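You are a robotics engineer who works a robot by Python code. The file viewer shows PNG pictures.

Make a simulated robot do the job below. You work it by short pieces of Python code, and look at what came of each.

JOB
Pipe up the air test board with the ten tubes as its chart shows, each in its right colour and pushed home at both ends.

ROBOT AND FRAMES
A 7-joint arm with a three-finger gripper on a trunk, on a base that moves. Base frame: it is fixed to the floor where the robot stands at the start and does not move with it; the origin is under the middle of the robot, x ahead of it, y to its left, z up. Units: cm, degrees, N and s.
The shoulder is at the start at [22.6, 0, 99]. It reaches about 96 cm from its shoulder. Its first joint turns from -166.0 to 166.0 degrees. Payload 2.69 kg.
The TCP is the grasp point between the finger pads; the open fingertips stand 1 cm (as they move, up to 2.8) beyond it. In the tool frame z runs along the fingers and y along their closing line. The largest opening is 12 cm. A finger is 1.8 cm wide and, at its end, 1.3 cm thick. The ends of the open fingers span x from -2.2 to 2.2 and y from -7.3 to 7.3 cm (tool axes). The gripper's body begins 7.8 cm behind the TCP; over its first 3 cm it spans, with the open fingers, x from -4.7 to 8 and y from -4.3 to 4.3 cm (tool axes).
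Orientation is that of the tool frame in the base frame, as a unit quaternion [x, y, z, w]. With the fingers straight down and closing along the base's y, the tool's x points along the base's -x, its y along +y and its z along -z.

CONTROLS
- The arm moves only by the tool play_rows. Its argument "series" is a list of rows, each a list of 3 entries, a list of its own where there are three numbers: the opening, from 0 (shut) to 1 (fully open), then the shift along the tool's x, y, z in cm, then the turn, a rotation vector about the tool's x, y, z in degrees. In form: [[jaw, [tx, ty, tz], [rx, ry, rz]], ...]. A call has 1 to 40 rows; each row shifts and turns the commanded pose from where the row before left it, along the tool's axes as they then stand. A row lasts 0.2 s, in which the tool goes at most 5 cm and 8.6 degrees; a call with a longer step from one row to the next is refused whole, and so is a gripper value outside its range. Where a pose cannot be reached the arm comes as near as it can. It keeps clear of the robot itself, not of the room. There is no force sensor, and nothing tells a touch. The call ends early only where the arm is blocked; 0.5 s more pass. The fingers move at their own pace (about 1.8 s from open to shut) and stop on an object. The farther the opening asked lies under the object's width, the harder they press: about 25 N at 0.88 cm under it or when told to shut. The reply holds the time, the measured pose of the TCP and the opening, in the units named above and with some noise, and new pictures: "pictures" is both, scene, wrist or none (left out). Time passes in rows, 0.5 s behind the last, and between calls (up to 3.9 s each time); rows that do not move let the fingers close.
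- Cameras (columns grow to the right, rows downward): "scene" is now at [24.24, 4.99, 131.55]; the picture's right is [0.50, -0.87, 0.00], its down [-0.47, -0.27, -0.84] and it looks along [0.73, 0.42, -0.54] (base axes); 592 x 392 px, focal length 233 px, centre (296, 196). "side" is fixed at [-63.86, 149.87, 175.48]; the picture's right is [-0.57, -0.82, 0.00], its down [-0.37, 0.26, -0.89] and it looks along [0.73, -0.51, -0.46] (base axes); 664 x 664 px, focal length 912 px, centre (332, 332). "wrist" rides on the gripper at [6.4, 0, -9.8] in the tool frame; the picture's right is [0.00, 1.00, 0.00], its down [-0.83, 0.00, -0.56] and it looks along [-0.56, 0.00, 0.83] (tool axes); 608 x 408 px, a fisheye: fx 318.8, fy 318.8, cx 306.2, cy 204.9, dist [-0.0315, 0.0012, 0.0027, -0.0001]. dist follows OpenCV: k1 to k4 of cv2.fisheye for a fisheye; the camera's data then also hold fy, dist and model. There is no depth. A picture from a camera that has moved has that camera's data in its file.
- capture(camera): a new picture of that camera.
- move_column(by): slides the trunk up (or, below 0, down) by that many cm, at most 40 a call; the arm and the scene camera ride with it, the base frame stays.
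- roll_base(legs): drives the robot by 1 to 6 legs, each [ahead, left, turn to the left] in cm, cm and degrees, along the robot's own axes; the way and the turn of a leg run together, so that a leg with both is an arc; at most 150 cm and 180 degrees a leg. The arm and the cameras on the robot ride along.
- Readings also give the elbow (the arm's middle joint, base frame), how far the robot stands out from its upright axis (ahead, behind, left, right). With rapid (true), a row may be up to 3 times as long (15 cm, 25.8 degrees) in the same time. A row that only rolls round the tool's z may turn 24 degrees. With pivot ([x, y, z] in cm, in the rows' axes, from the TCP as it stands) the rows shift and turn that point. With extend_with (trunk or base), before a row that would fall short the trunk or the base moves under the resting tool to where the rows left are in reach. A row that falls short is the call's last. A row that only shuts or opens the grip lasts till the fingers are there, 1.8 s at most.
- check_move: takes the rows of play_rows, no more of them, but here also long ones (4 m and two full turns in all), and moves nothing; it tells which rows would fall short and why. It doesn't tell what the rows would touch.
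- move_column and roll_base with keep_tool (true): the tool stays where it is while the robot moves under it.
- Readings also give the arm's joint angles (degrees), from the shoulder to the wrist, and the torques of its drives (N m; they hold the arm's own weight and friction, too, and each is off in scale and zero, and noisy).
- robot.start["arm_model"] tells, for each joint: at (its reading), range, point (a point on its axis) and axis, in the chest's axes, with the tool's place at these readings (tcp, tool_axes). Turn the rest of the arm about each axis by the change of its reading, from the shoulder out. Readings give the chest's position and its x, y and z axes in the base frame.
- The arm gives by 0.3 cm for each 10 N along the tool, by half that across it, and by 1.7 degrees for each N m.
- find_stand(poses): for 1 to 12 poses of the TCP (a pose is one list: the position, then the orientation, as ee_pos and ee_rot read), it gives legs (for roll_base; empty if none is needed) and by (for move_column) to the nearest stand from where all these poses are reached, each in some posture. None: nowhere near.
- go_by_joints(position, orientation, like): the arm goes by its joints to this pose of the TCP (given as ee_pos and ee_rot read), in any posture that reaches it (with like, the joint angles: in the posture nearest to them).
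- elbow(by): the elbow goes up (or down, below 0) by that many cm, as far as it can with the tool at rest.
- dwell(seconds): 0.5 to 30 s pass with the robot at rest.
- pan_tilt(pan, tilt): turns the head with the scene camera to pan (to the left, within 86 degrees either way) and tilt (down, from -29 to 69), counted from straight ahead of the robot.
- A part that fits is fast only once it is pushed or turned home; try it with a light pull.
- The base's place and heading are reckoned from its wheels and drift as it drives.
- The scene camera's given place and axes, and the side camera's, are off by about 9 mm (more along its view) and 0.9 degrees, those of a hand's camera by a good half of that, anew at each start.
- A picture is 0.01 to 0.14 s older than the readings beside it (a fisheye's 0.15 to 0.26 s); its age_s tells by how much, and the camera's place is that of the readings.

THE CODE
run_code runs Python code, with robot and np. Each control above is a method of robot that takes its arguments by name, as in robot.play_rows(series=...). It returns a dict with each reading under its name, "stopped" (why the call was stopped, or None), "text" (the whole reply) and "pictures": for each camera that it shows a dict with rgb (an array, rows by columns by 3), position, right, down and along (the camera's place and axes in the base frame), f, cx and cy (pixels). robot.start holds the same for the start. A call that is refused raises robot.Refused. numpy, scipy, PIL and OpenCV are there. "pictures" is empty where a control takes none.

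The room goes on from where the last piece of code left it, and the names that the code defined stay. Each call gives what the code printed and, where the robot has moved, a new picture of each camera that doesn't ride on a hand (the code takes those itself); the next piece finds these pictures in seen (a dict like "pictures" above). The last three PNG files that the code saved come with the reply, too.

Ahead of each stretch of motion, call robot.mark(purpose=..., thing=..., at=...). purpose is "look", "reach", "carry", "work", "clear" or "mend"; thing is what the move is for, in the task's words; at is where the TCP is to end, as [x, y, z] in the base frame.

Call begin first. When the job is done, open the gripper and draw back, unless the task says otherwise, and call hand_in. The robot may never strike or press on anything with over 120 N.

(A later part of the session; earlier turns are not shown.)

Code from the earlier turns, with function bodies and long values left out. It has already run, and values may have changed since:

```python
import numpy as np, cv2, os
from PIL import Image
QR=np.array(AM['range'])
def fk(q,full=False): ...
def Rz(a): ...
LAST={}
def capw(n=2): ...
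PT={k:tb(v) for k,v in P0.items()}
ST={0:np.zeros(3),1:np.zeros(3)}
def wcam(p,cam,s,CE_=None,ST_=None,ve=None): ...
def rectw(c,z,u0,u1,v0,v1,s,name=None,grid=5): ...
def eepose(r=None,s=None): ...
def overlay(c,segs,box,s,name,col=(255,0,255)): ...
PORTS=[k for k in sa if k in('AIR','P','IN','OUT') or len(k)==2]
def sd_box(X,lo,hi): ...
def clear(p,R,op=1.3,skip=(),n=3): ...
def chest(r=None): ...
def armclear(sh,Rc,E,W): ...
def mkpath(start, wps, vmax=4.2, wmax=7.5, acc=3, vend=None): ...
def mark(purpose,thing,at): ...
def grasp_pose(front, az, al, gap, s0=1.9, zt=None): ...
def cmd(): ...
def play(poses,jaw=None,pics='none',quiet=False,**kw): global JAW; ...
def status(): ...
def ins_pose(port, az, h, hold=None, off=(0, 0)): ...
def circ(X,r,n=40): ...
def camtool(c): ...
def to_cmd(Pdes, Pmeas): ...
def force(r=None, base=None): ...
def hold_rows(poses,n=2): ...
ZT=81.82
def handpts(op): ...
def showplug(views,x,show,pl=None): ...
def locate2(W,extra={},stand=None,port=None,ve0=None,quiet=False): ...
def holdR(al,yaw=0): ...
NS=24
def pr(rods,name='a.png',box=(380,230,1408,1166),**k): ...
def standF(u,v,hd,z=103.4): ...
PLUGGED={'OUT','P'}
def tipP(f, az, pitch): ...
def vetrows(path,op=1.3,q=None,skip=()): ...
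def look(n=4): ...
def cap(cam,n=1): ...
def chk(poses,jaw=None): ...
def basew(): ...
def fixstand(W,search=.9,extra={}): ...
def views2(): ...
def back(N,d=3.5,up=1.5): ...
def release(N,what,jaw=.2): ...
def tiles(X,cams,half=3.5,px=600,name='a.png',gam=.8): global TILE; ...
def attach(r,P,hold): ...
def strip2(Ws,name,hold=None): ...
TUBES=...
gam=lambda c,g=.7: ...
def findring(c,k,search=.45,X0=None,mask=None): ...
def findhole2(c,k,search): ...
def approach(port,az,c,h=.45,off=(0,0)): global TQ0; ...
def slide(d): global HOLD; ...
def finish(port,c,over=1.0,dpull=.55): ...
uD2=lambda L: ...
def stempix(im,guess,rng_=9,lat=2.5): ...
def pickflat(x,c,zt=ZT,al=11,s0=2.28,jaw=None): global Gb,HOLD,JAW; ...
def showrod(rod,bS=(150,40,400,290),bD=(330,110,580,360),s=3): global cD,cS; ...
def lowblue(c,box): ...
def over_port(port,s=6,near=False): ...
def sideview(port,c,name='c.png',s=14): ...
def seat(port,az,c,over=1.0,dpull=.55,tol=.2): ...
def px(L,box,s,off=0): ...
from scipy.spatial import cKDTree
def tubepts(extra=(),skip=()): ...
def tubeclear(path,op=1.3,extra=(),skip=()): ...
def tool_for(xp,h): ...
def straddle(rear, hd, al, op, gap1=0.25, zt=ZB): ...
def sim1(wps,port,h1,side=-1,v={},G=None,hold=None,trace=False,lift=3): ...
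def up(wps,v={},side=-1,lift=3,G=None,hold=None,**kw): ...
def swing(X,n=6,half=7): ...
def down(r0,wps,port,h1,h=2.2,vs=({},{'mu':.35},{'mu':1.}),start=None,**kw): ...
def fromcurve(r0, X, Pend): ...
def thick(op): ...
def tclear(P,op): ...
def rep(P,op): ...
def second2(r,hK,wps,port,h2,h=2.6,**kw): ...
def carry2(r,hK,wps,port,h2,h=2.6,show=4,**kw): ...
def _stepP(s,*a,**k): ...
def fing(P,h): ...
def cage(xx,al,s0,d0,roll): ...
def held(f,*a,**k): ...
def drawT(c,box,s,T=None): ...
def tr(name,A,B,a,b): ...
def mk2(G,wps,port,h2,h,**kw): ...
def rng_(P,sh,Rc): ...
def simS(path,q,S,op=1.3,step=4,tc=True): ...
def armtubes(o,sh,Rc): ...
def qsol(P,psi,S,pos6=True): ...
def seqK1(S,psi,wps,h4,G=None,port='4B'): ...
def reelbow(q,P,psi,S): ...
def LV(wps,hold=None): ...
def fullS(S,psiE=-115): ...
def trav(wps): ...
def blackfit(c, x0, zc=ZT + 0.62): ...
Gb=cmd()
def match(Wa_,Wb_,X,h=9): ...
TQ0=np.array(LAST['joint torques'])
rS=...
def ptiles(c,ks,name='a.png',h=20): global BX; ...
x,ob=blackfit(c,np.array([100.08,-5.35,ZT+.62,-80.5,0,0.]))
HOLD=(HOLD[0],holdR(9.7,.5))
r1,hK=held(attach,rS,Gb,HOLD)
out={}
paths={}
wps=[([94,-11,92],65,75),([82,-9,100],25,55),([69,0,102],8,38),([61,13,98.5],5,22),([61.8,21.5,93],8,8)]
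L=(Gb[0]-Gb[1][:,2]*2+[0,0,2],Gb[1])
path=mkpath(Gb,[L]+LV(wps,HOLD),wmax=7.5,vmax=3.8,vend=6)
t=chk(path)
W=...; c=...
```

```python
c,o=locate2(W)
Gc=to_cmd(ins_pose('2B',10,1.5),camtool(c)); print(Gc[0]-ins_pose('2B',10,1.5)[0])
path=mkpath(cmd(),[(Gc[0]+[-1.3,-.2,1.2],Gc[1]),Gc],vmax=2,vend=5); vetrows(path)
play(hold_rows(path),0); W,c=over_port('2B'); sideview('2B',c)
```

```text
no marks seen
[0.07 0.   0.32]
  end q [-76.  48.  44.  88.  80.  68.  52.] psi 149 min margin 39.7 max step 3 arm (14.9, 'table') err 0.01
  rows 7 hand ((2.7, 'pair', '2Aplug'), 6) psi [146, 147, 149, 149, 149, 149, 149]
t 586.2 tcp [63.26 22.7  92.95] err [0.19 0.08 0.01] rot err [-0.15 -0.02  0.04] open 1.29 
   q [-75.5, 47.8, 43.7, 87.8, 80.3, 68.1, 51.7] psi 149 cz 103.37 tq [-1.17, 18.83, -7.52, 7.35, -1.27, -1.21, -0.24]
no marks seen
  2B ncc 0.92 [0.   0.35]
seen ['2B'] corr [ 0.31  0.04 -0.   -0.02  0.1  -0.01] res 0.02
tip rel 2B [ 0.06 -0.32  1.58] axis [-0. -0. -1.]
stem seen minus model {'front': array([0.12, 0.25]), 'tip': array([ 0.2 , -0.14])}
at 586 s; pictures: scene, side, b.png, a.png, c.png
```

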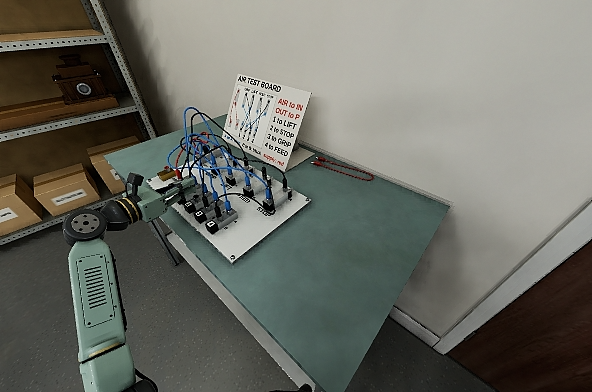

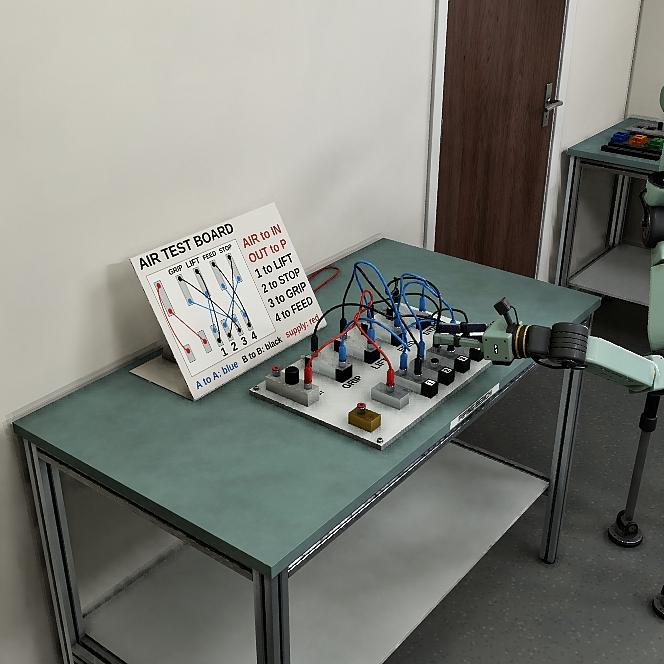

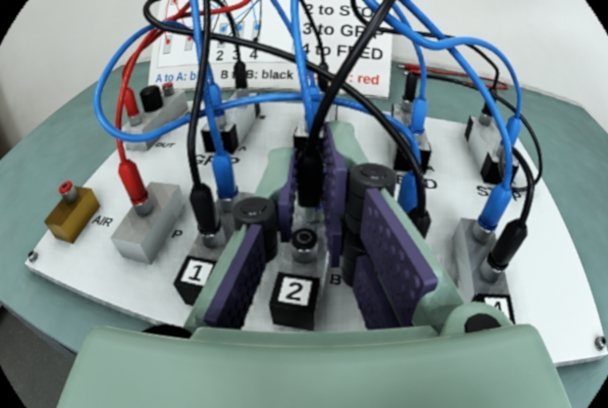

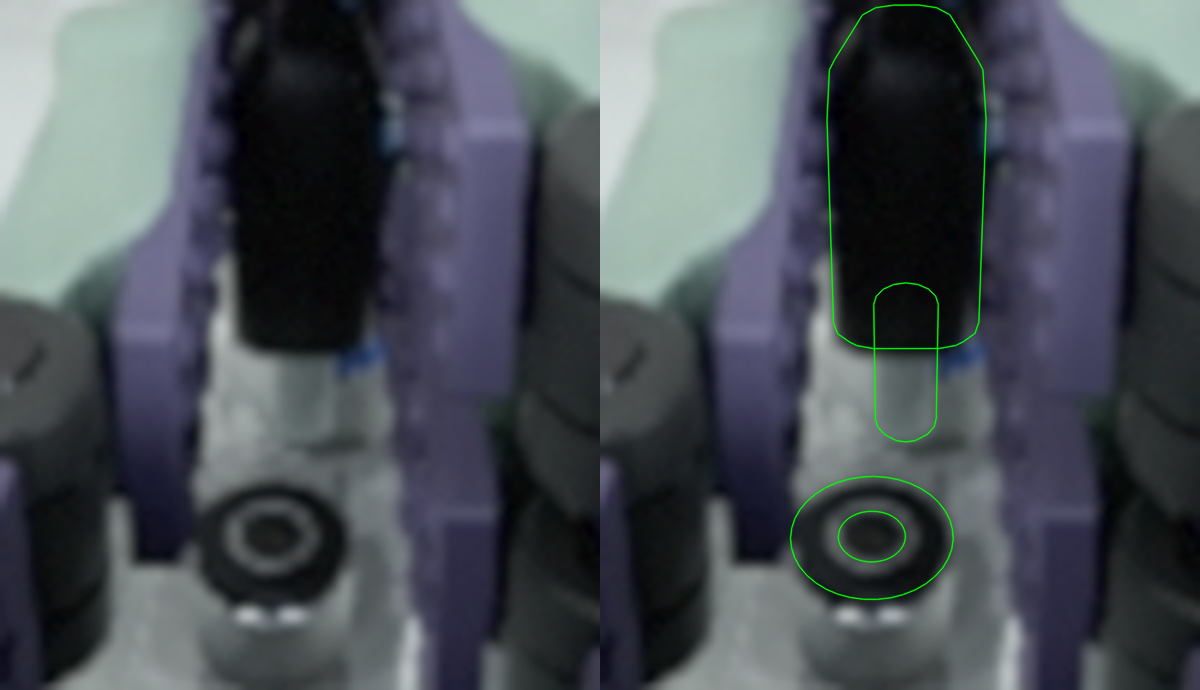

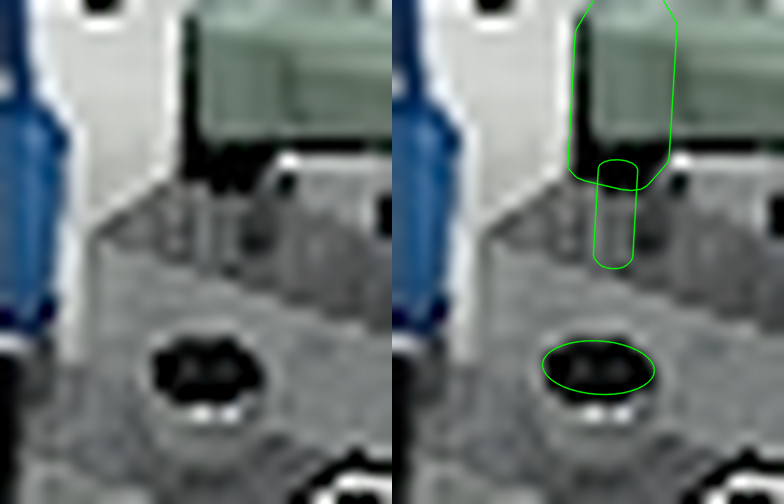

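```python
c0=wcam(W,'wrist',max(ST)); ex={'2B':findring(c0,'2B',.7)[0]}; h=findhole2(c0,'AIR',.8); print(h)
if h[1]>.75: ex['AIR']=h[0]
fixstand(W,extra=ex); c,o=locate2(W,extra=ex,port='2B')
mark('work','push black tube end home in 2B',ins_pose('2B',10,-1.5)[0])
W,c,ok=approach('2B',10,c); print(ok); sideview('2B',c)
```

```text
(array([ 64.39, 185.29]), 0.9793627262115479, array([-0.03,  0.05,  0.  ]))
stand [-1.45  2.21 -0.61] -> [-1.56  1.84 -0.51] ['2B', 'AIR'] ve [ 0.   -0.07 -0.07  0.06 -0.06  0.06] res 0.16042795494726647
seen ['2B', 'AIR'] corr [ 0.01 -0.07 -0.09  0.05 -0.05  0.06] res 0.10
home clearance [(0.0, 'pair', '2B'), (1.18, 'pair', 'valve2'), (2.2, 'pair', '2Aplug')]
no marks seen
  2B ncc 0.82 [ 0.05 -0.12]
seen ['2B'] corr [-0.12  0.02 -0.   -0.01 -0.05  0.  ] res 0.01
tip rel 2B [0.03 0.03 0.4 ] axis [-0. -0. -1.]
True
at 587 s; pictures: scene, side, a.png, c.png
```

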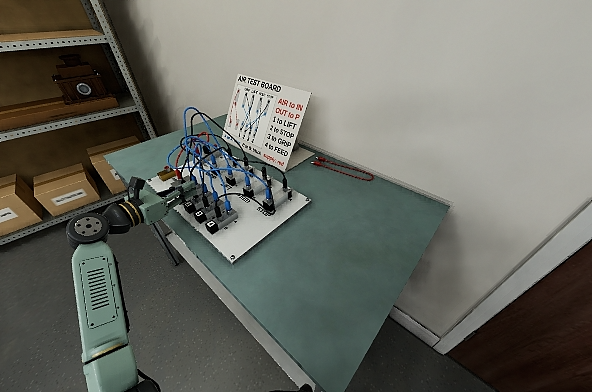

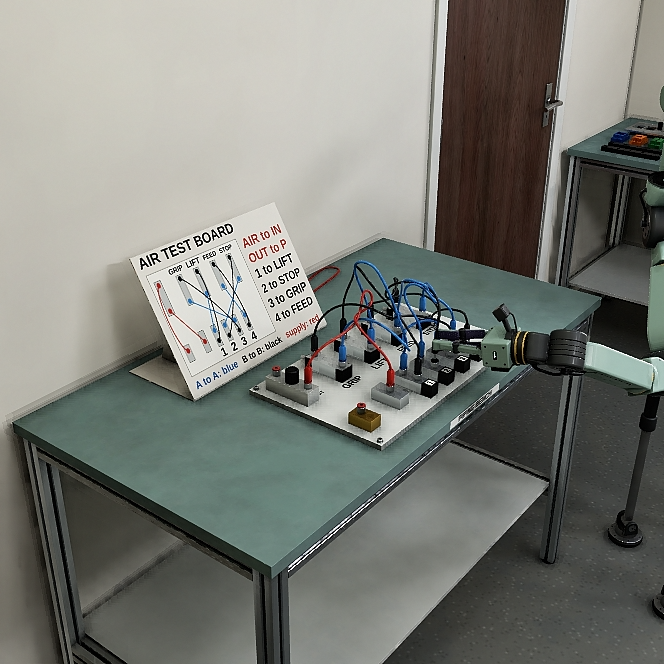

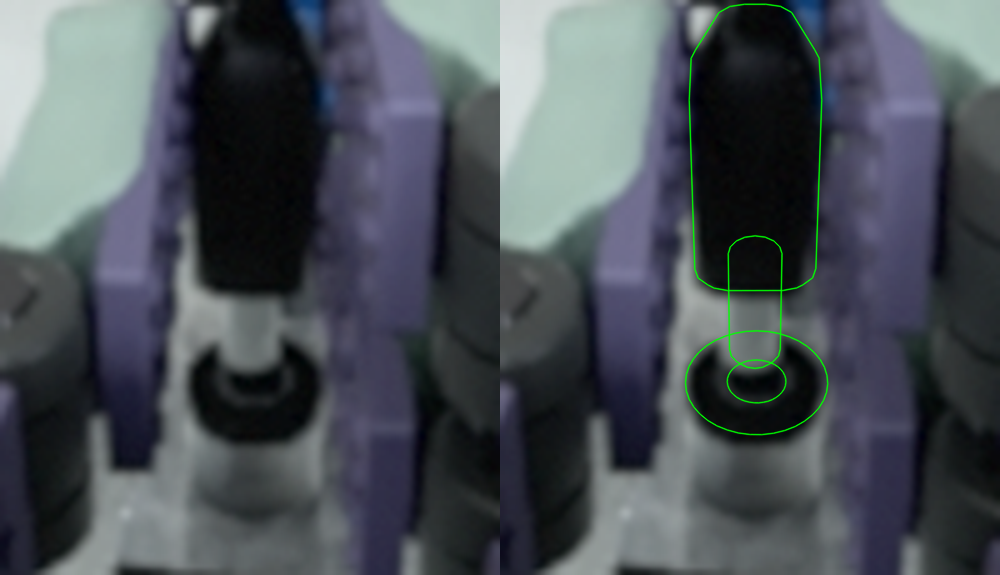

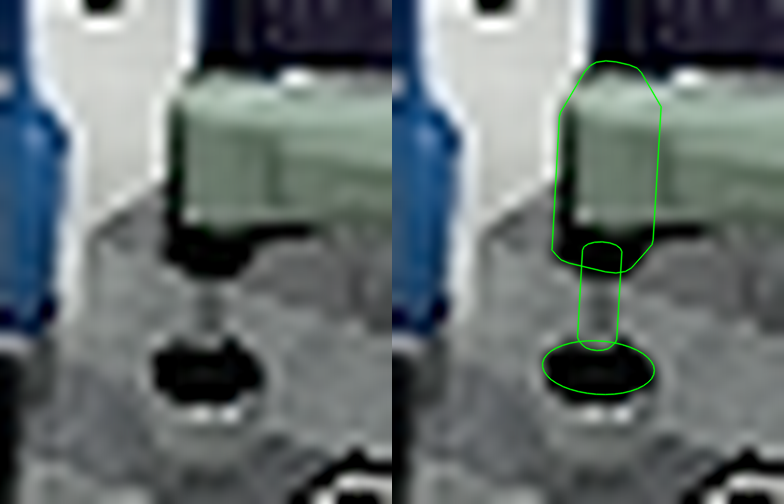

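```python
finish('2B',c,over=1.0,dpull=.3)
```

```text
entered: F [0.87 0.19 3.5 ]
pushed: F [ 0.97  0.31 19.96] ee z 89.75 err [-0.02  0.03  1.  ]
no marks seen
tip rel [-0.08 -0.05 -1.45]
pull: up 1.29 F [-2.78  0.83 -1.33] ee z 89.89
at 591 s; pictures: scene, side, b.png
```

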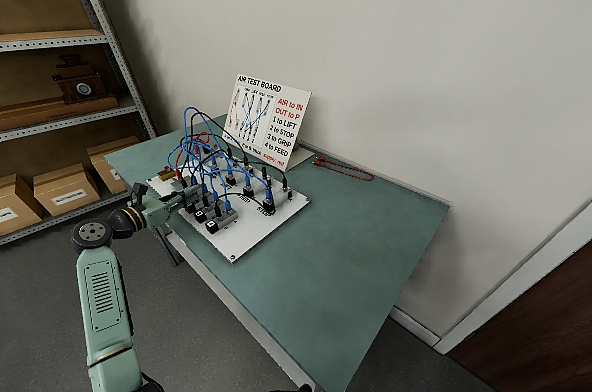

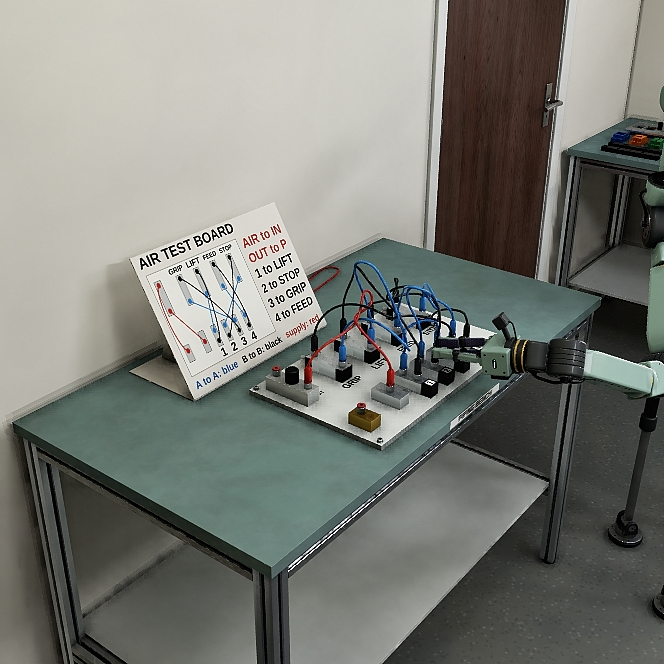

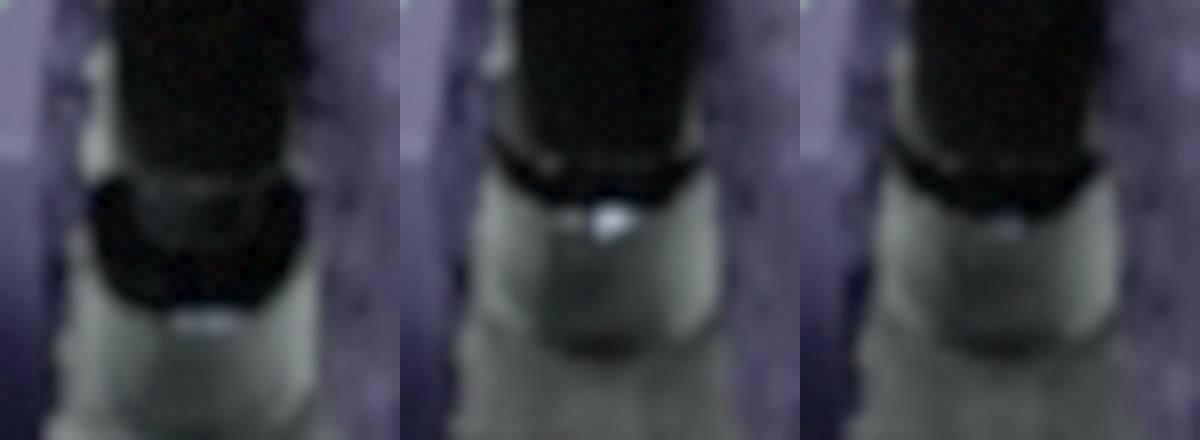

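```python
Wp=capw(2); C=cmd(); play(hold_rows([(C[0]+[0,0,.28],C[1])],1),quiet=True); print(force(base=TQ0),eepose()[0]-cmd()[0]); Wq=capw(3); strip2([Wp,Wq],'b.png')
NEUT=(C[0]-[0,0,.15],C[1]); PLUGGED.add('2B')
cS,cD=views2(); rectw(cS,ZT+.5,100,122,-18,20,22,'a.png')
```

```text
[ -3.57   0.52 -10.67] [ 0.1   0.1  -0.21]
at 591 s; pictures: scene, side, b.png, a.png
```

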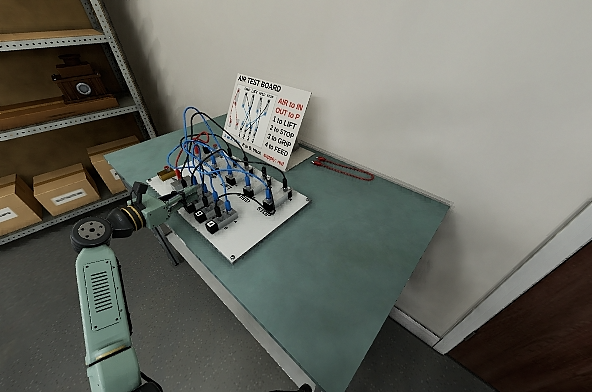

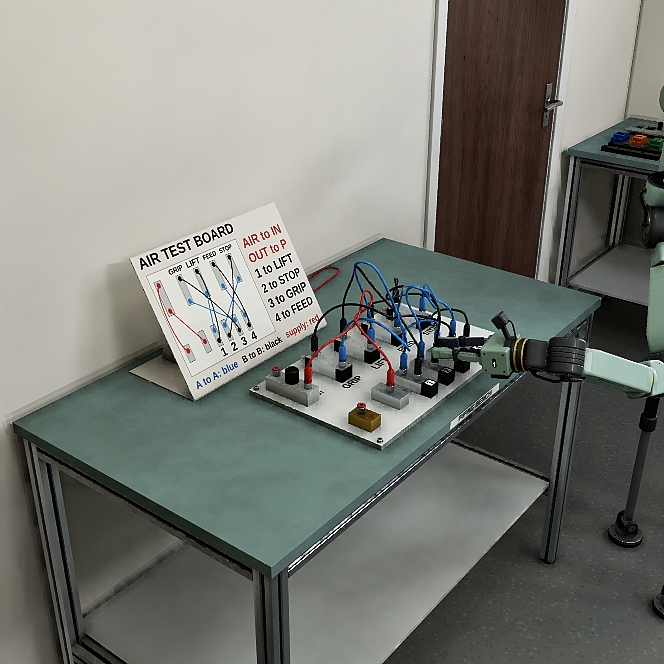

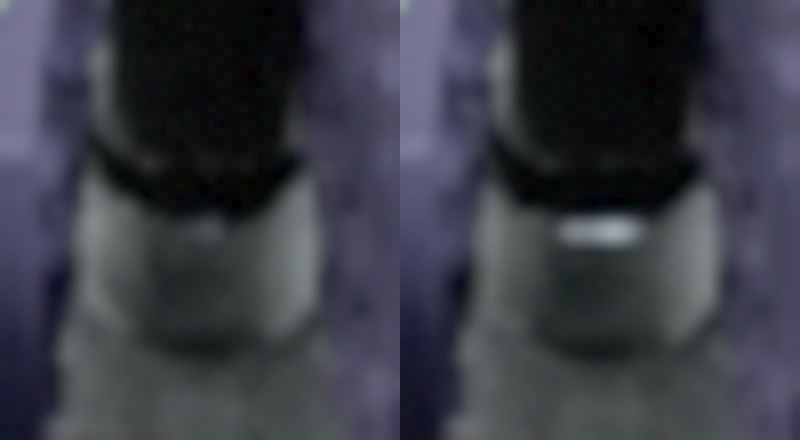

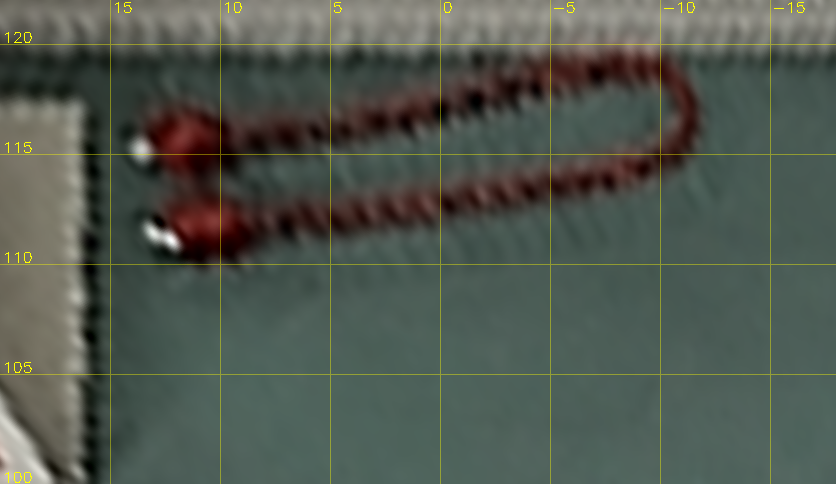

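```python
bS=(160,95,310,225); bD=(350,250,490,380); Image.fromarray(drawT(cS,bS,8)).save('b.png'); Image.fromarray(drawT(cD,bD,8)).save('c.png')
```

```text
at 591 s; pictures: b.png, c.png
```

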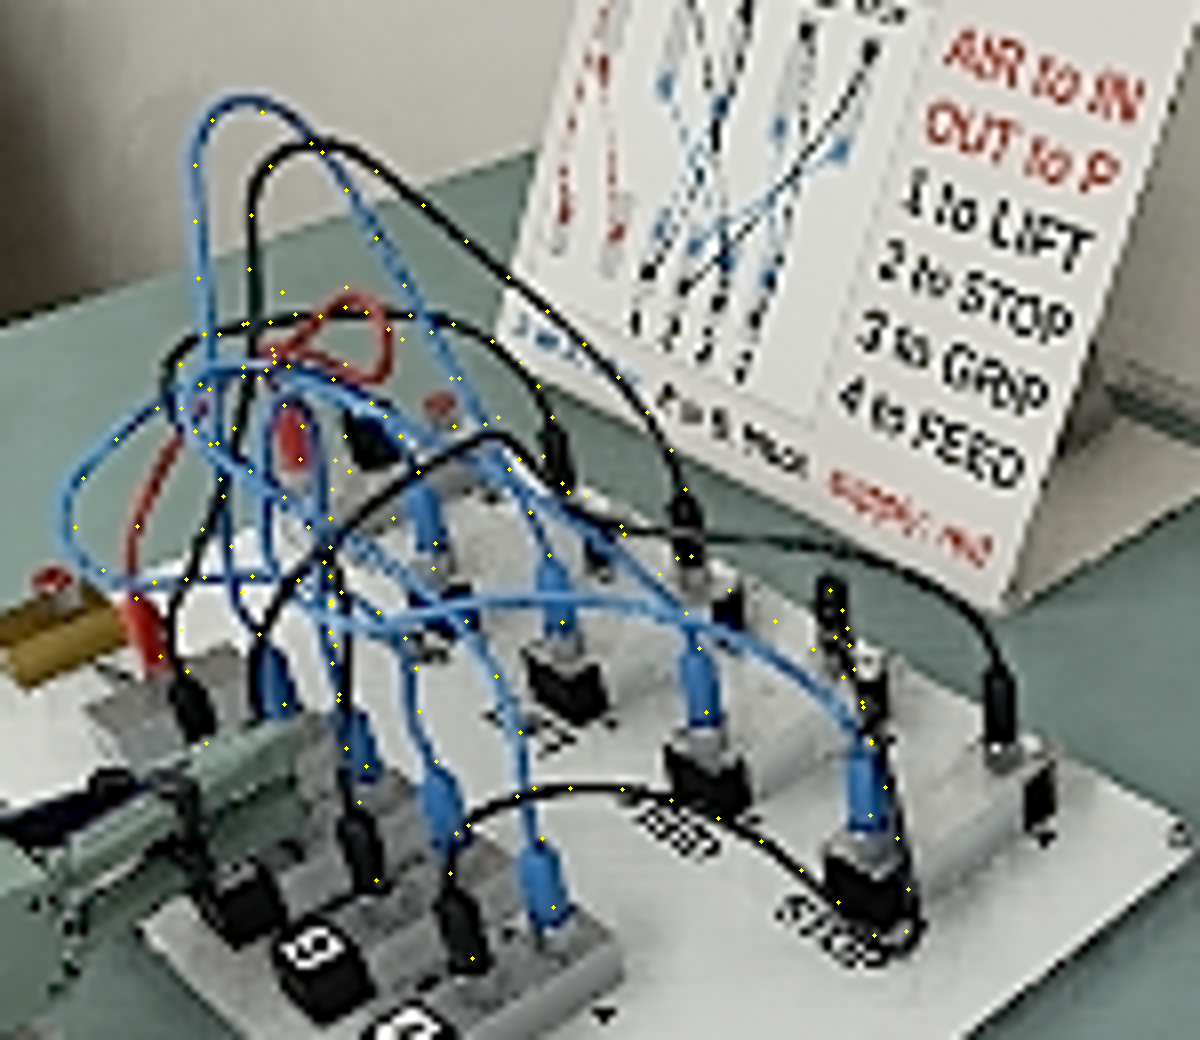

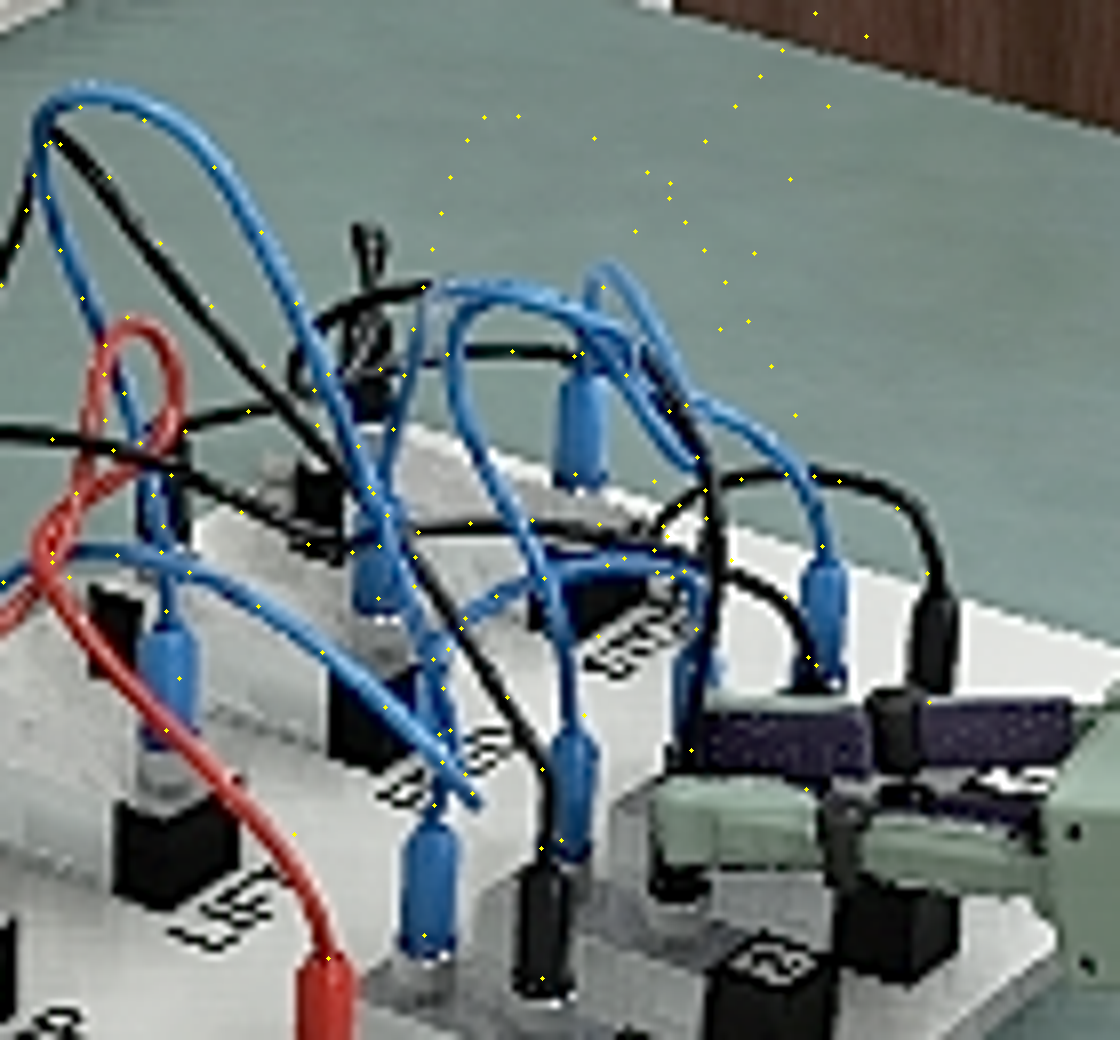

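```python
import inspect
S=cap('scene',3); D=cap('side',3)
Image.fromarray(cv2.resize(S['rgb'],None,fx=2,fy=2,interpolation=cv2.INTER_CUBIC)).save('a.png')
Image.fromarray(cv2.resize(D['rgb'],None,fx=1.6,fy=1.6,interpolation=cv2.INTER_CUBIC)).save('b.png')
status(); print(NEUT, cmd())
print({k:np.round(v,1).tolist() for k,v in PT.items()})
```

```text
t 591.4 tcp [63.1  22.68 90.11] err [ 0.1   0.1  -0.21] rot err [-0.25 -0.79 -0.09] open 1.29 
   q [-75.6, 46.1, 44.4, 86.1, 80.7, 68.5, 54.7] psi 149 cz 103.22 tq [0.16, 22.13, -10.76, 11.07, -3.25, -3.17, -0.12]
(array([63.  , 22.58, 89.89]), array([[ 0.17,  0.17,  0.97],
       [ 0.02, -0.98,  0.17],
       [ 0.99, -0.01, -0.17]])) (array([63.  , 22.58, 90.32]), array([[ 0.17,  0.17,  0.97],
       [ 0.02, -0.98,  0.17],
       [ 0.99, -0.01, -0.17]]))
{'AIR': [67.2, 46.1, 87.0], 'P': [67.4, 36.4, 87.0], 'IN': [88.0, 46.1, 87.5], 'OUT': [80.0, 46.1, 87.5], '1A': [69.2, 29.4, 86.9], '1B': [65.7, 29.4, 86.9], '2A': [69.2, 23.2, 86.9], '2B': [65.7, 23.2, 86.9], '3A': [69.2, 17.0, 86.9], '3B': [65.7, 17.0, 86.9], '4A': [69.2, 10.7, 86.9], '4B': [65.7, 10.7, 86.9], 'GA': [80.2, 34.9, 87.3], 'GB': [87.3, 34.9, 87.3], 'LA': [80.2, 25.1, 87.3], 'LB': [87.3, 25.1, 87.3], 'FA': [80.2, 15.3, 87.3], 'FB': [87.3, 15.3, 87.3], 'SA': [80.2, 5.5, 87.3], 'SB': [87.3, 5.5, 87.3], 'c_nl': [59.9, 49.9, 82.8], 'c_nr': [60.0, -2.2, 82.8], 's_nl': [60.9, 49.0, 83.4], 's_nr': [60.9, -1.1, 83.4], 'chart_r': [98.5, 16.6, 82.2], 's_fr': [91.0, -1.0, 83.4], 'chart_tl': [113.5, 58.7, 108.3], 'chart_tr': [113.3, 16.7, 108.3], 'chart_bl': [98.5, 58.6, 82.1], 'tab_nl': [55.4, 84.8, 81.8], 'tab_fl': [120.1, 84.9, 81.8], 'tab_nr': [55.4, -37.2, 81.8], 'tab_fr': [120.4, -37.3, 81.8], 's_fl': [91.0, 49.0, 83.4], 'c_fl': [91.9, 49.9, 82.8]}
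at 591 s; pictures: a.png, b.png
```

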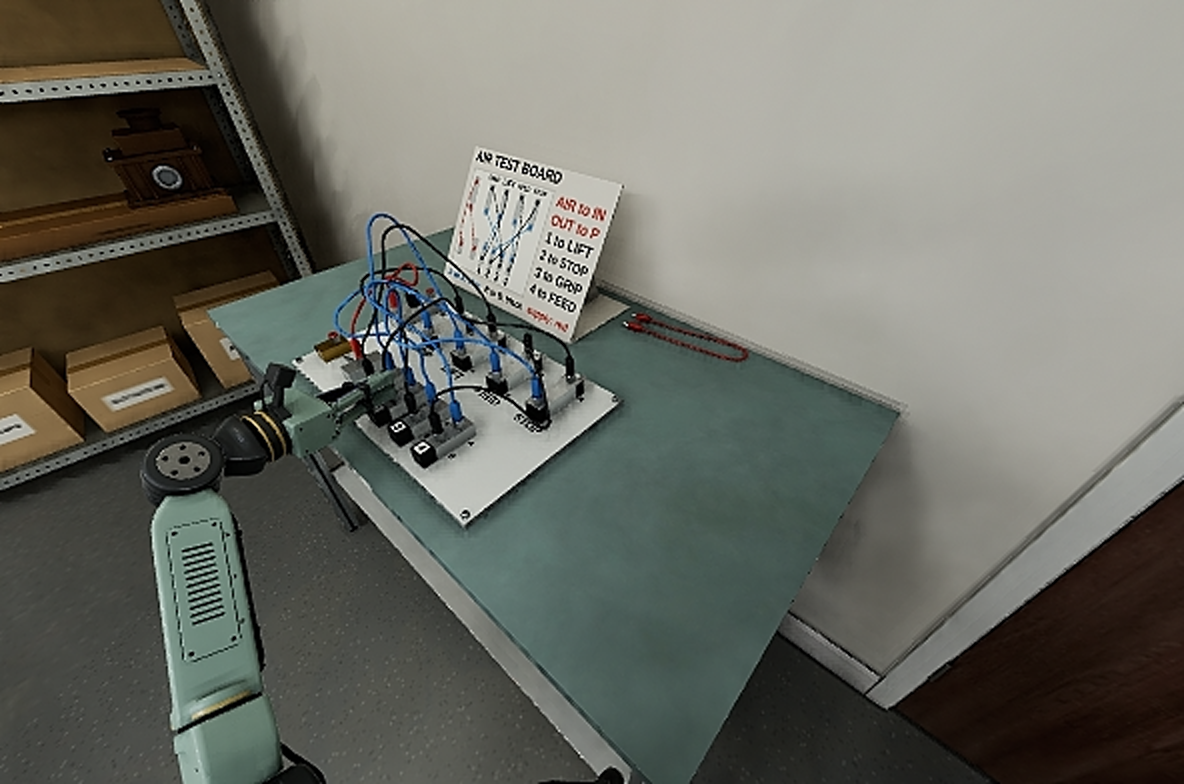

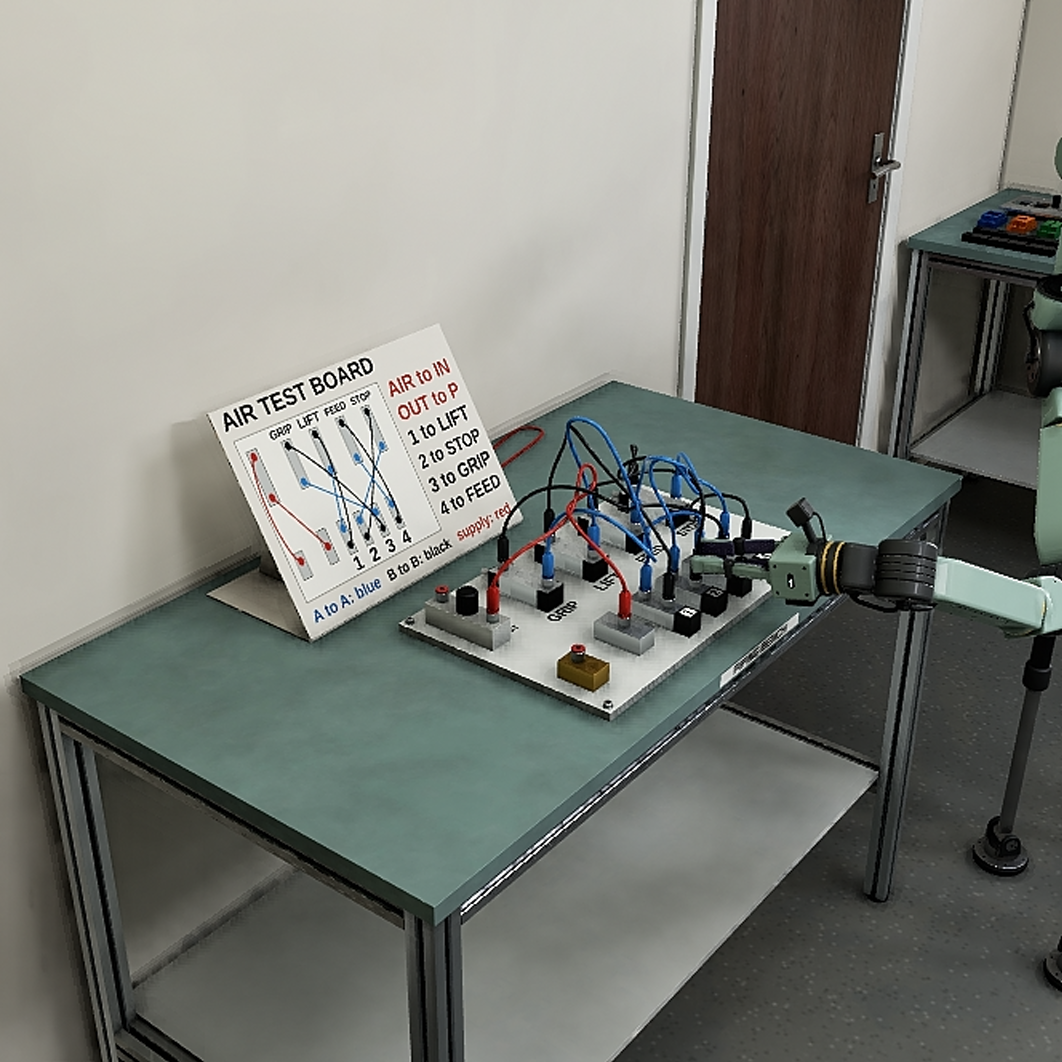

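```python
release(NEUT,'black tube end in 2B',.19); status()
W,c=look(3); Image.fromarray(gam(c)['rgb']).resize((1216,816),Image.BICUBIC).save('a.png')
```

```text
t 592.2 tcp [63.16 22.58 90.03] err [ 0.16 -0.    0.14] rot err [-0.18 -0.02 -0.04] open 2.27 
   q [-75.4, 45.6, 44.2, 85.8, 80.2, 68.1, 55.5] psi 150 cz 103.41 tq [-1.04, 17.26, -7.3, 7.97, -1.29, -1.17, -0.19]
at 592 s; pictures: scene, side, a.png
```

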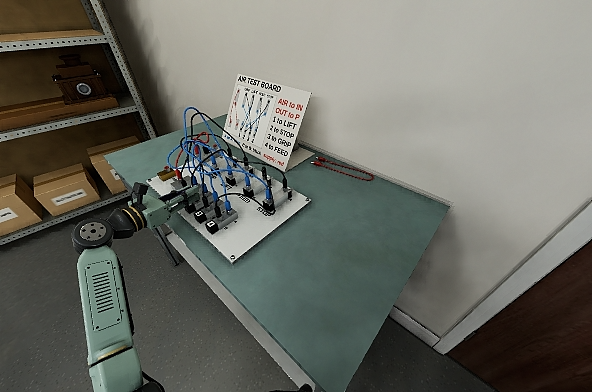

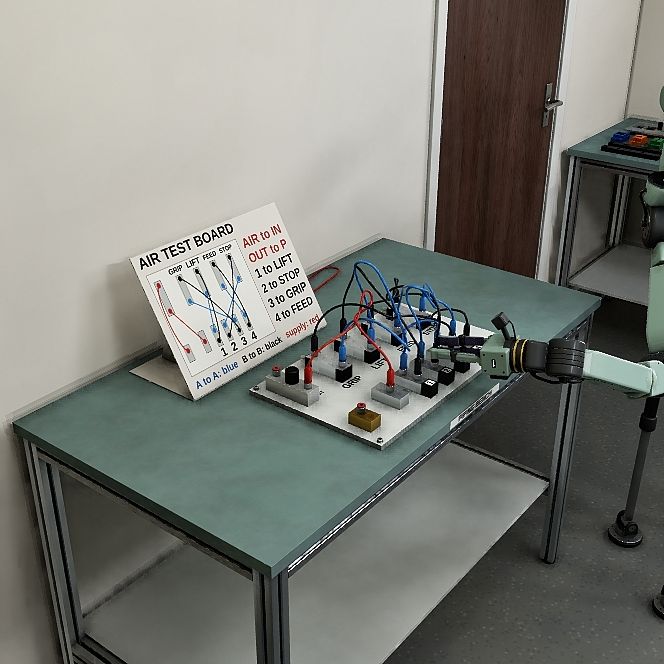

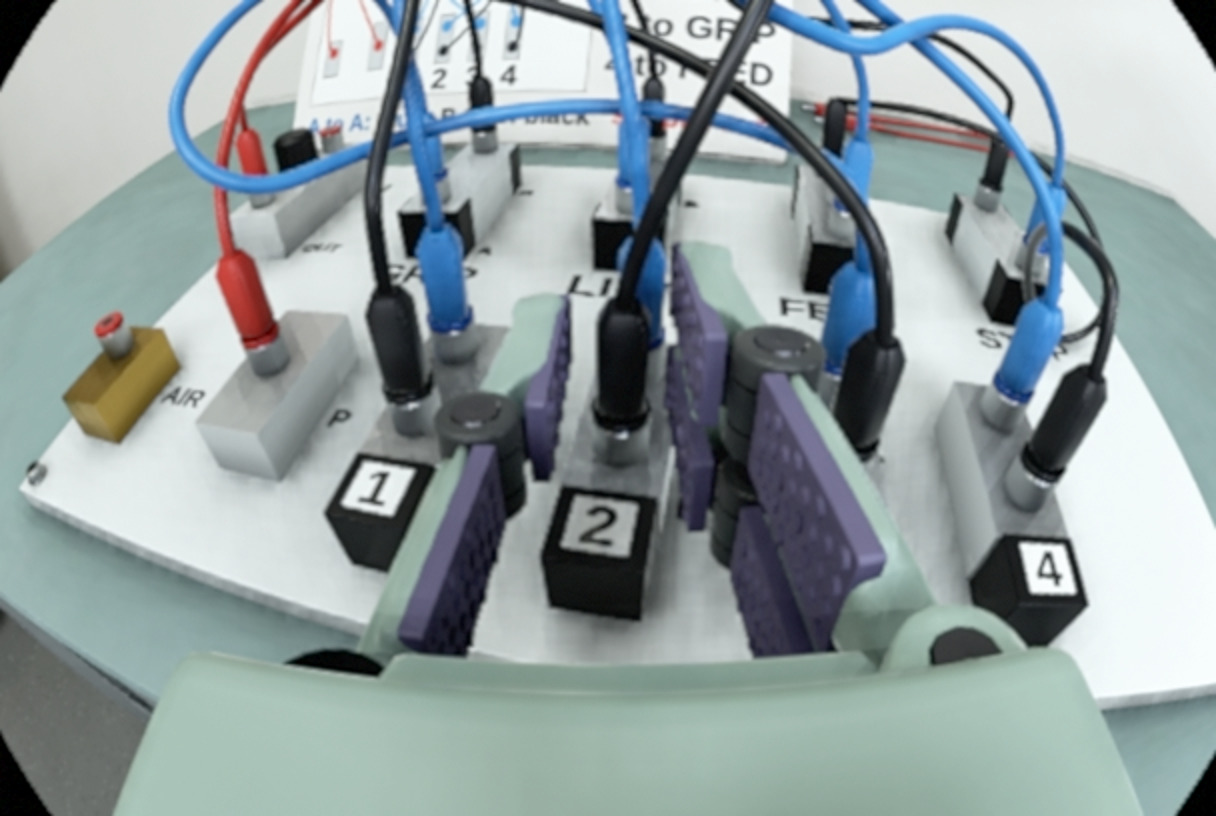

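```python
TUBES['SB']=np.array([PT['SB']+[0,0,3],[86,6,94],[81,10,96.5],[74,15,100],[68,19,98],[66,22.5,94],PT['2B']+[0,0,3]])
sc,sd=views2()
Image.fromarray(np.hstack([cv2.resize(drawT(sc,(140,80,400,280),3),(780,600)),cv2.resize(drawT(sd,(240,230,500,430),3),(780,600))])).save('a.png')
print(QR.T)
for k,X in tubepts().items(): i=np.argmax(X[:,2]); print(k,np.round(X[i]),np.round(X.min(0)),np.round(X.max(0)))
print(basew(),chest()[0])
def elb(q,sh=None,Rc=None):
    if sh is None: sh,Rc=chest()
    pts=fk(q,True)[2]; return np.round(sh+Rc@(pts[3]-pts[1])),np.round(sh+Rc@(pts[5]-pts[1]))
print(elb(np.array(LAST['joint angles'])))
```

```text
[[-164.  -66. -147.    2. -164. -115. -172.]
 [ 164.  124.  147.  147.  164.  115.  172.]]
R1 [ 78.  31. 102.] [67. 30. 88.] [ 80.  46. 102.]
GA [72. 35. 98.] [66. 17. 87.] [80. 36. 98.]
GB [ 74.  35. 100.] [66. 17. 87.] [ 87.  35. 100.]
LA [ 75.  33. 109.] [69. 25. 87.] [ 80.  33. 109.]
LB [ 79.  32. 107.] [66. 25. 87.] [ 88.  33. 107.]
FA [ 72.  23. 106.] [69. 11. 87.] [ 80.  23. 106.]
SA [ 68.  11. 107.] [68.  5. 87.] [ 80.  23. 107.]
FB [69. 11. 92.] [66.  2. 84.] [87. 15. 92.]
SB [ 74.  15. 100.] [66.  5. 90.] [ 87.  23. 100.]
(array([ 26.12, -54.04,   0.  ]), np.float64(45.38631549393002)) [ 42.2  -38.11 103.41]
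(array([ 30., -13.,  80.]), array([40., 19., 94.]))
at 592 s; pictures: a.png
```

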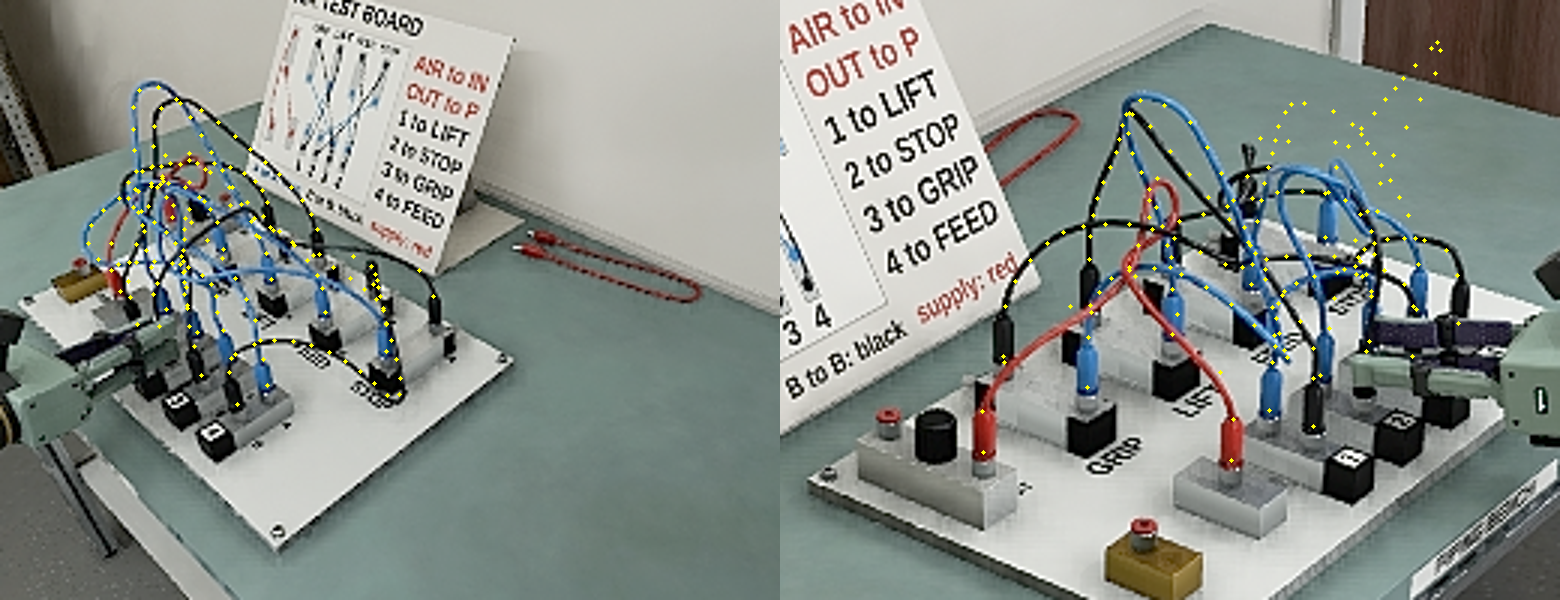

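```python
for k in('FA','SA'):
    X=TUBES[k]; X=X if isinstance(X,np.ndarray) else np.vstack([X.p1,X.pts()[:NS+1]]); X=X.copy(); m=X[:,2]>90; X[m,2]=90+(X[m,2]-90)*.68; TUBES[k]=X
def drivesim(P,q,S0,S1,n=12,op=1.3,z=103.4,free=None):
    # arm frozen while the base drives one arc from S0 to S1
    b0=np.array([S0[0],S0[1],0])-Rz(S0[2])@[22.6,0,0]; b1=np.array([S1[0],S1[1],0])-Rz(S1[2])@[22.6,0,0]; th=S1[2]-S0[2]
    if abs(th)<.5: F=[(lambda X,t=t:X+(b1-b0)*t,np.eye(3)) for t in np.linspace(0,1,n+1)]
    else:
        A=(np.eye(3)-Rz(th))[:2,:2]; c=np.r_[np.linalg.solve(A,(b1-Rz(th)@b0)[:2]),0]; F=[(lambda X,t=t:c+Rz(th*t)@(X-c),Rz(th*t)) for t in np.linspace(0,1,n+1)]
    T=tubepts(); X=np.vstack(list(T.values())); tr=cKDTree(X); pts=fk(q,True)[2]; sh0,Rc0=standF(*S0,z); res=[]; path=[]
    for f,R in F:
        sh,Rc=f(sh0),R@Rc0; E=sh+Rc@(pts[3]-pts[1]); Wr=sh+Rc@(pts[5]-pts[1]); Pp=(f(P[0]),R@P[1]); path.append(Pp)
        dt=tr.query(np.array([E+(Wr-E)*t for t in np.linspace(0,1,10)]+[sh+(E-sh)*t for t in np.linspace(.3,1,6)]))[0].min()-6
        b=f(b0); db=sd_box(np.array([[b[0],b[1],40.]]),[55.3,-37.5,0],[120.5,85,ZT])[0]-30.6
        res.append((armclear(sh,Rc,pts[3]-pts[1],pts[5]-pts[1]),round(dt,1),clear(*Pp,op=op)[0],round(db,1)))
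    print('   drive: arm',min(r[0] for r in res),'arm-tubes',min(r[1] for r in res),'hand',min(r[2] for r in res),'base',min(r[3] for r in res),'end elbow',np.round(E),'wrist',np.round(Wr),'tcp',np.round(Pp[0]))
    H=np.vstack(list(handpts(op).values())); print('   hand-tubes %.1f'%min(tr.query(H@p[1].T+p[0])[0].min() for p in path))
    return path
N=cmd(); S0=(42.2,-38.1,45.4)
G=grasp_pose([111.4,11.9,ZT+.6],96,9.5,.03,2.35,ZT-.1); pre=(G[0]-G[1][:,2]*7,G[1])
for wps,S1 in [([([60,18,97],10,30),([64,8,102],5,65),([74,-2,104],-25,90)],(45,-12,0)),
               ([([60,19,97],10,30),([64,14,104],8,65),([74,10,108],-20,90)],(45,-12,5)),
               ([([60,19,97],10,30),([64,14,104],8,65),([78,6,106],-30,90)],(46,-14,10))]:
    print(wps,S1)
    p1=mkpath(N,[back(N,4,.5)]+[tipP(*w) for w in wps],wmax=7.8); o=vetrows(p1,2.3); tubeclear(p1,2.3); print('   elbow',elb(o[-1][0]))
    pd=drivesim(p1[-1],o[-1][0],S0,S1,op=2.3)
    p2=mkpath(pd[-1],[pre,G],wmax=7.8); o2=simS(p2,o[-1][0],S1,2.5); print('   elbow',elb(o2[-1][0],*standF(*S1)))
```

```text
[([60, 18, 97], 10, 30), ([64, 8, 102], 5, 65), ([74, -2, 104], -25, 90)] (45, -12, 0)
  end q [-51. 106.  64.  92.  72. 115.  22.] psi 97 min margin 0.2 max step 9 arm (14.0, 'table') err 0.01
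  rows 17 hand ((0.48, 'pair', '2Bplug'), 0) psi [150, 149, 142, 134, 124, 115, 107, 100, 97]
  tubes {'R1': (14.2, 2, 'single'), 'GA': (7.7, 2, 'pair'), 'GB': (4.8, 2, 'pair'), 'LA': (9.7, 2, 'single'), 'LB': (7.3, 2, 'single'), 'FA': (8.3, 3, 'pair'), 'SA': (3.9, 10, 'single'), 'FB': (8.9, 3, 'pair'), 'SB': (4.6, 2, 'pair')}
   elbow (array([ 42.,  -4., 115.]), array([ 74.,  -2., 131.]))
   drive: arm (16.1, '4Bplug') arm-tubes 5.9 hand (14.47, 'single', 'SAplug') base 2.3 end elbow [ 69.  13. 115.] wrist [ 93.  -9. 131.] tcp [ 93.  -9. 107.]
   hand-tubes 8.9
  end q [-36.  93.  87.  44.  99.  97.  77.] psi 91 min margin 0.0 max step 9 arm (6.5, 'chart') err 0.01
   rows 12 hand ((-0.07, 'pair', 'table'), 11) psi [97, 94, 91] marg [0, 2, 14]
  tubes {'R1': (35.8, 9, 'box'), 'GA': (35.1, 2, 'pair'), 'GB': (31.4, 11, 'panel'), 'LA': (31.0, 11, 'box'), 'LB': (24.9, 11, 'box'), 'FA': (26.6, 3, 'pair'), 'SA': (20.7, 2, 'pair'), 'FB': (21.0, 2, 'pair'), 'SB': (16.1, 2, 'pair')}
   arm-tubes (np.float64(1.5), 11, 'SA')
   elbow (array([ 76.,   7., 106.]), array([112.,   5., 108.]))
[([60, 19, 97], 10, 30), ([64, 14, 104], 8, 65), ([74, 10, 108], -20, 90)] (45, -12, 5)
  end q [-45. 114.  73.  61.  76. 115.  42.] psi 91 min margin 0.1 max step 9 arm (14.1, 'table') err 0.01
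  rows 16 hand ((0.51, 'pair', '2Bplug'), 0) psi [150, 149, 141, 132, 121, 112, 103, 93]
  tubes {'R1': (14.4, 2, 'single'), 'GA': (7.9, 2, 'pair'), 'GB': (4.9, 2, 'pair'), 'LA': (9.9, 2, 'single'), 'LB': (7.5, 2, 'single'), 'FA': (7.7, 8, 'single'), 'SA': (4.0, 9, 'pair'), 'FB': (9.2, 3, 'pair'), 'SB': (4.7, 2, 'pair')}
   elbow (array([ 45.,  -5., 119.]), array([ 74.,  10., 135.]))
   drive: arm (19.0, '4Bplug') arm-tubes 9.7 hand (14.24, 'single', 'chart') base 2.2 end elbow [ 69.  11. 119.] wrist [100.   4. 135.] tcp [100.   4. 111.]
   hand-tubes 6.8
  end q [-31.  95.  91.  44.  95.  95.  77.] psi 87 min margin 0.2 max step 8 arm (6.5, 'chart') err 0.01
   rows 11 hand ((-0.07, 'pair', 'table'), 10) psi [91, 88, 87] marg [0, 7, 18]
  tubes {'R1': (33.6, 2, 'pair'), 'GA': (35.4, 2, 'pair'), 'GB': (31.4, 10, 'panel'), 'LA': (30.8, 2, 'pair'), 'LB': (24.9, 10, 'box'), 'FA': (26.5, 2, 'pair'), 'SA': (24.8, 2, 'pair'), 'FB': (21.1, 10, 'box'), 'SB': (18.5, 2, 'pair')}
   arm-tubes (np.float64(2.1), 10, 'SA')
   elbow (array([ 76.,   6., 106.]), array([112.,   5., 108.]))
[([60, 19, 97], 10, 30), ([64, 14, 104], 8, 65), ([78, 6, 106], -30, 90)] (46, -14, 10)
  end q [-42. 110.  70.  67.  78. 115.  43.] psi 95 min margin 0.0 max step 9 arm (14.0, 'table') err 0.01
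  rows 18 hand ((0.49, 'pair', '2Bplug'), 0) psi [150, 149, 142, 133, 124, 114, 108, 100, 95]
  tubes {'R1': (14.1, 2, 'single'), 'GA': (7.7, 2, 'pair'), 'GB': (4.8, 2, 'pair'), 'LA': (9.7, 2, 'single'), 'LB': (7.3, 2, 'single'), 'FA': (7.7, 9, 'single'), 'SA': (3.6, 10, 'pair'), 'FB': (9.2, 3, 'pair'), 'SB': (4.5, 2, 'pair')}
   elbow (array([ 47.,  -5., 117.]), array([ 78.,   6., 133.]))
   drive: arm (18.1, '4Bplug') arm-tubes 8.2 hand (14.53, 'wrist', 'wall') base 1.0 end elbow [ 69.  10. 117.] wrist [101.   1. 133.] tcp [101.   1. 109.]
   hand-tubes 7.6
  end q [-30.  94.  89.  47.  97.  96.  78.] psi 90 min margin 0.2 max step 9 arm (6.5, 'chart') err 0.01
   rows 10 hand ((-0.07, 'pair', 'table'), 9) psi [94, 90, 90] marg [0, 8, 19]
  tubes {'R1': (35.0, 2, 'pair'), 'GA': (36.1, 2, 'pair'), 'GB': (31.4, 9, 'panel'), 'LA': (31.0, 9, 'box'), 'LB': (24.9, 9, 'box'), 'FA': (26.8, 2, 'pair'), 'SA': (24.7, 2, 'pair'), 'FB': (21.1, 9, 'box'), 'SB': (18.3, 2, 'pair')}
   arm-tubes (np.float64(1.8), 9, 'SA')
   elbow (array([ 76.,   6., 106.]), array([112.,   5., 108.]))
at 592 s; pictures: none, as the robot has not moved
```

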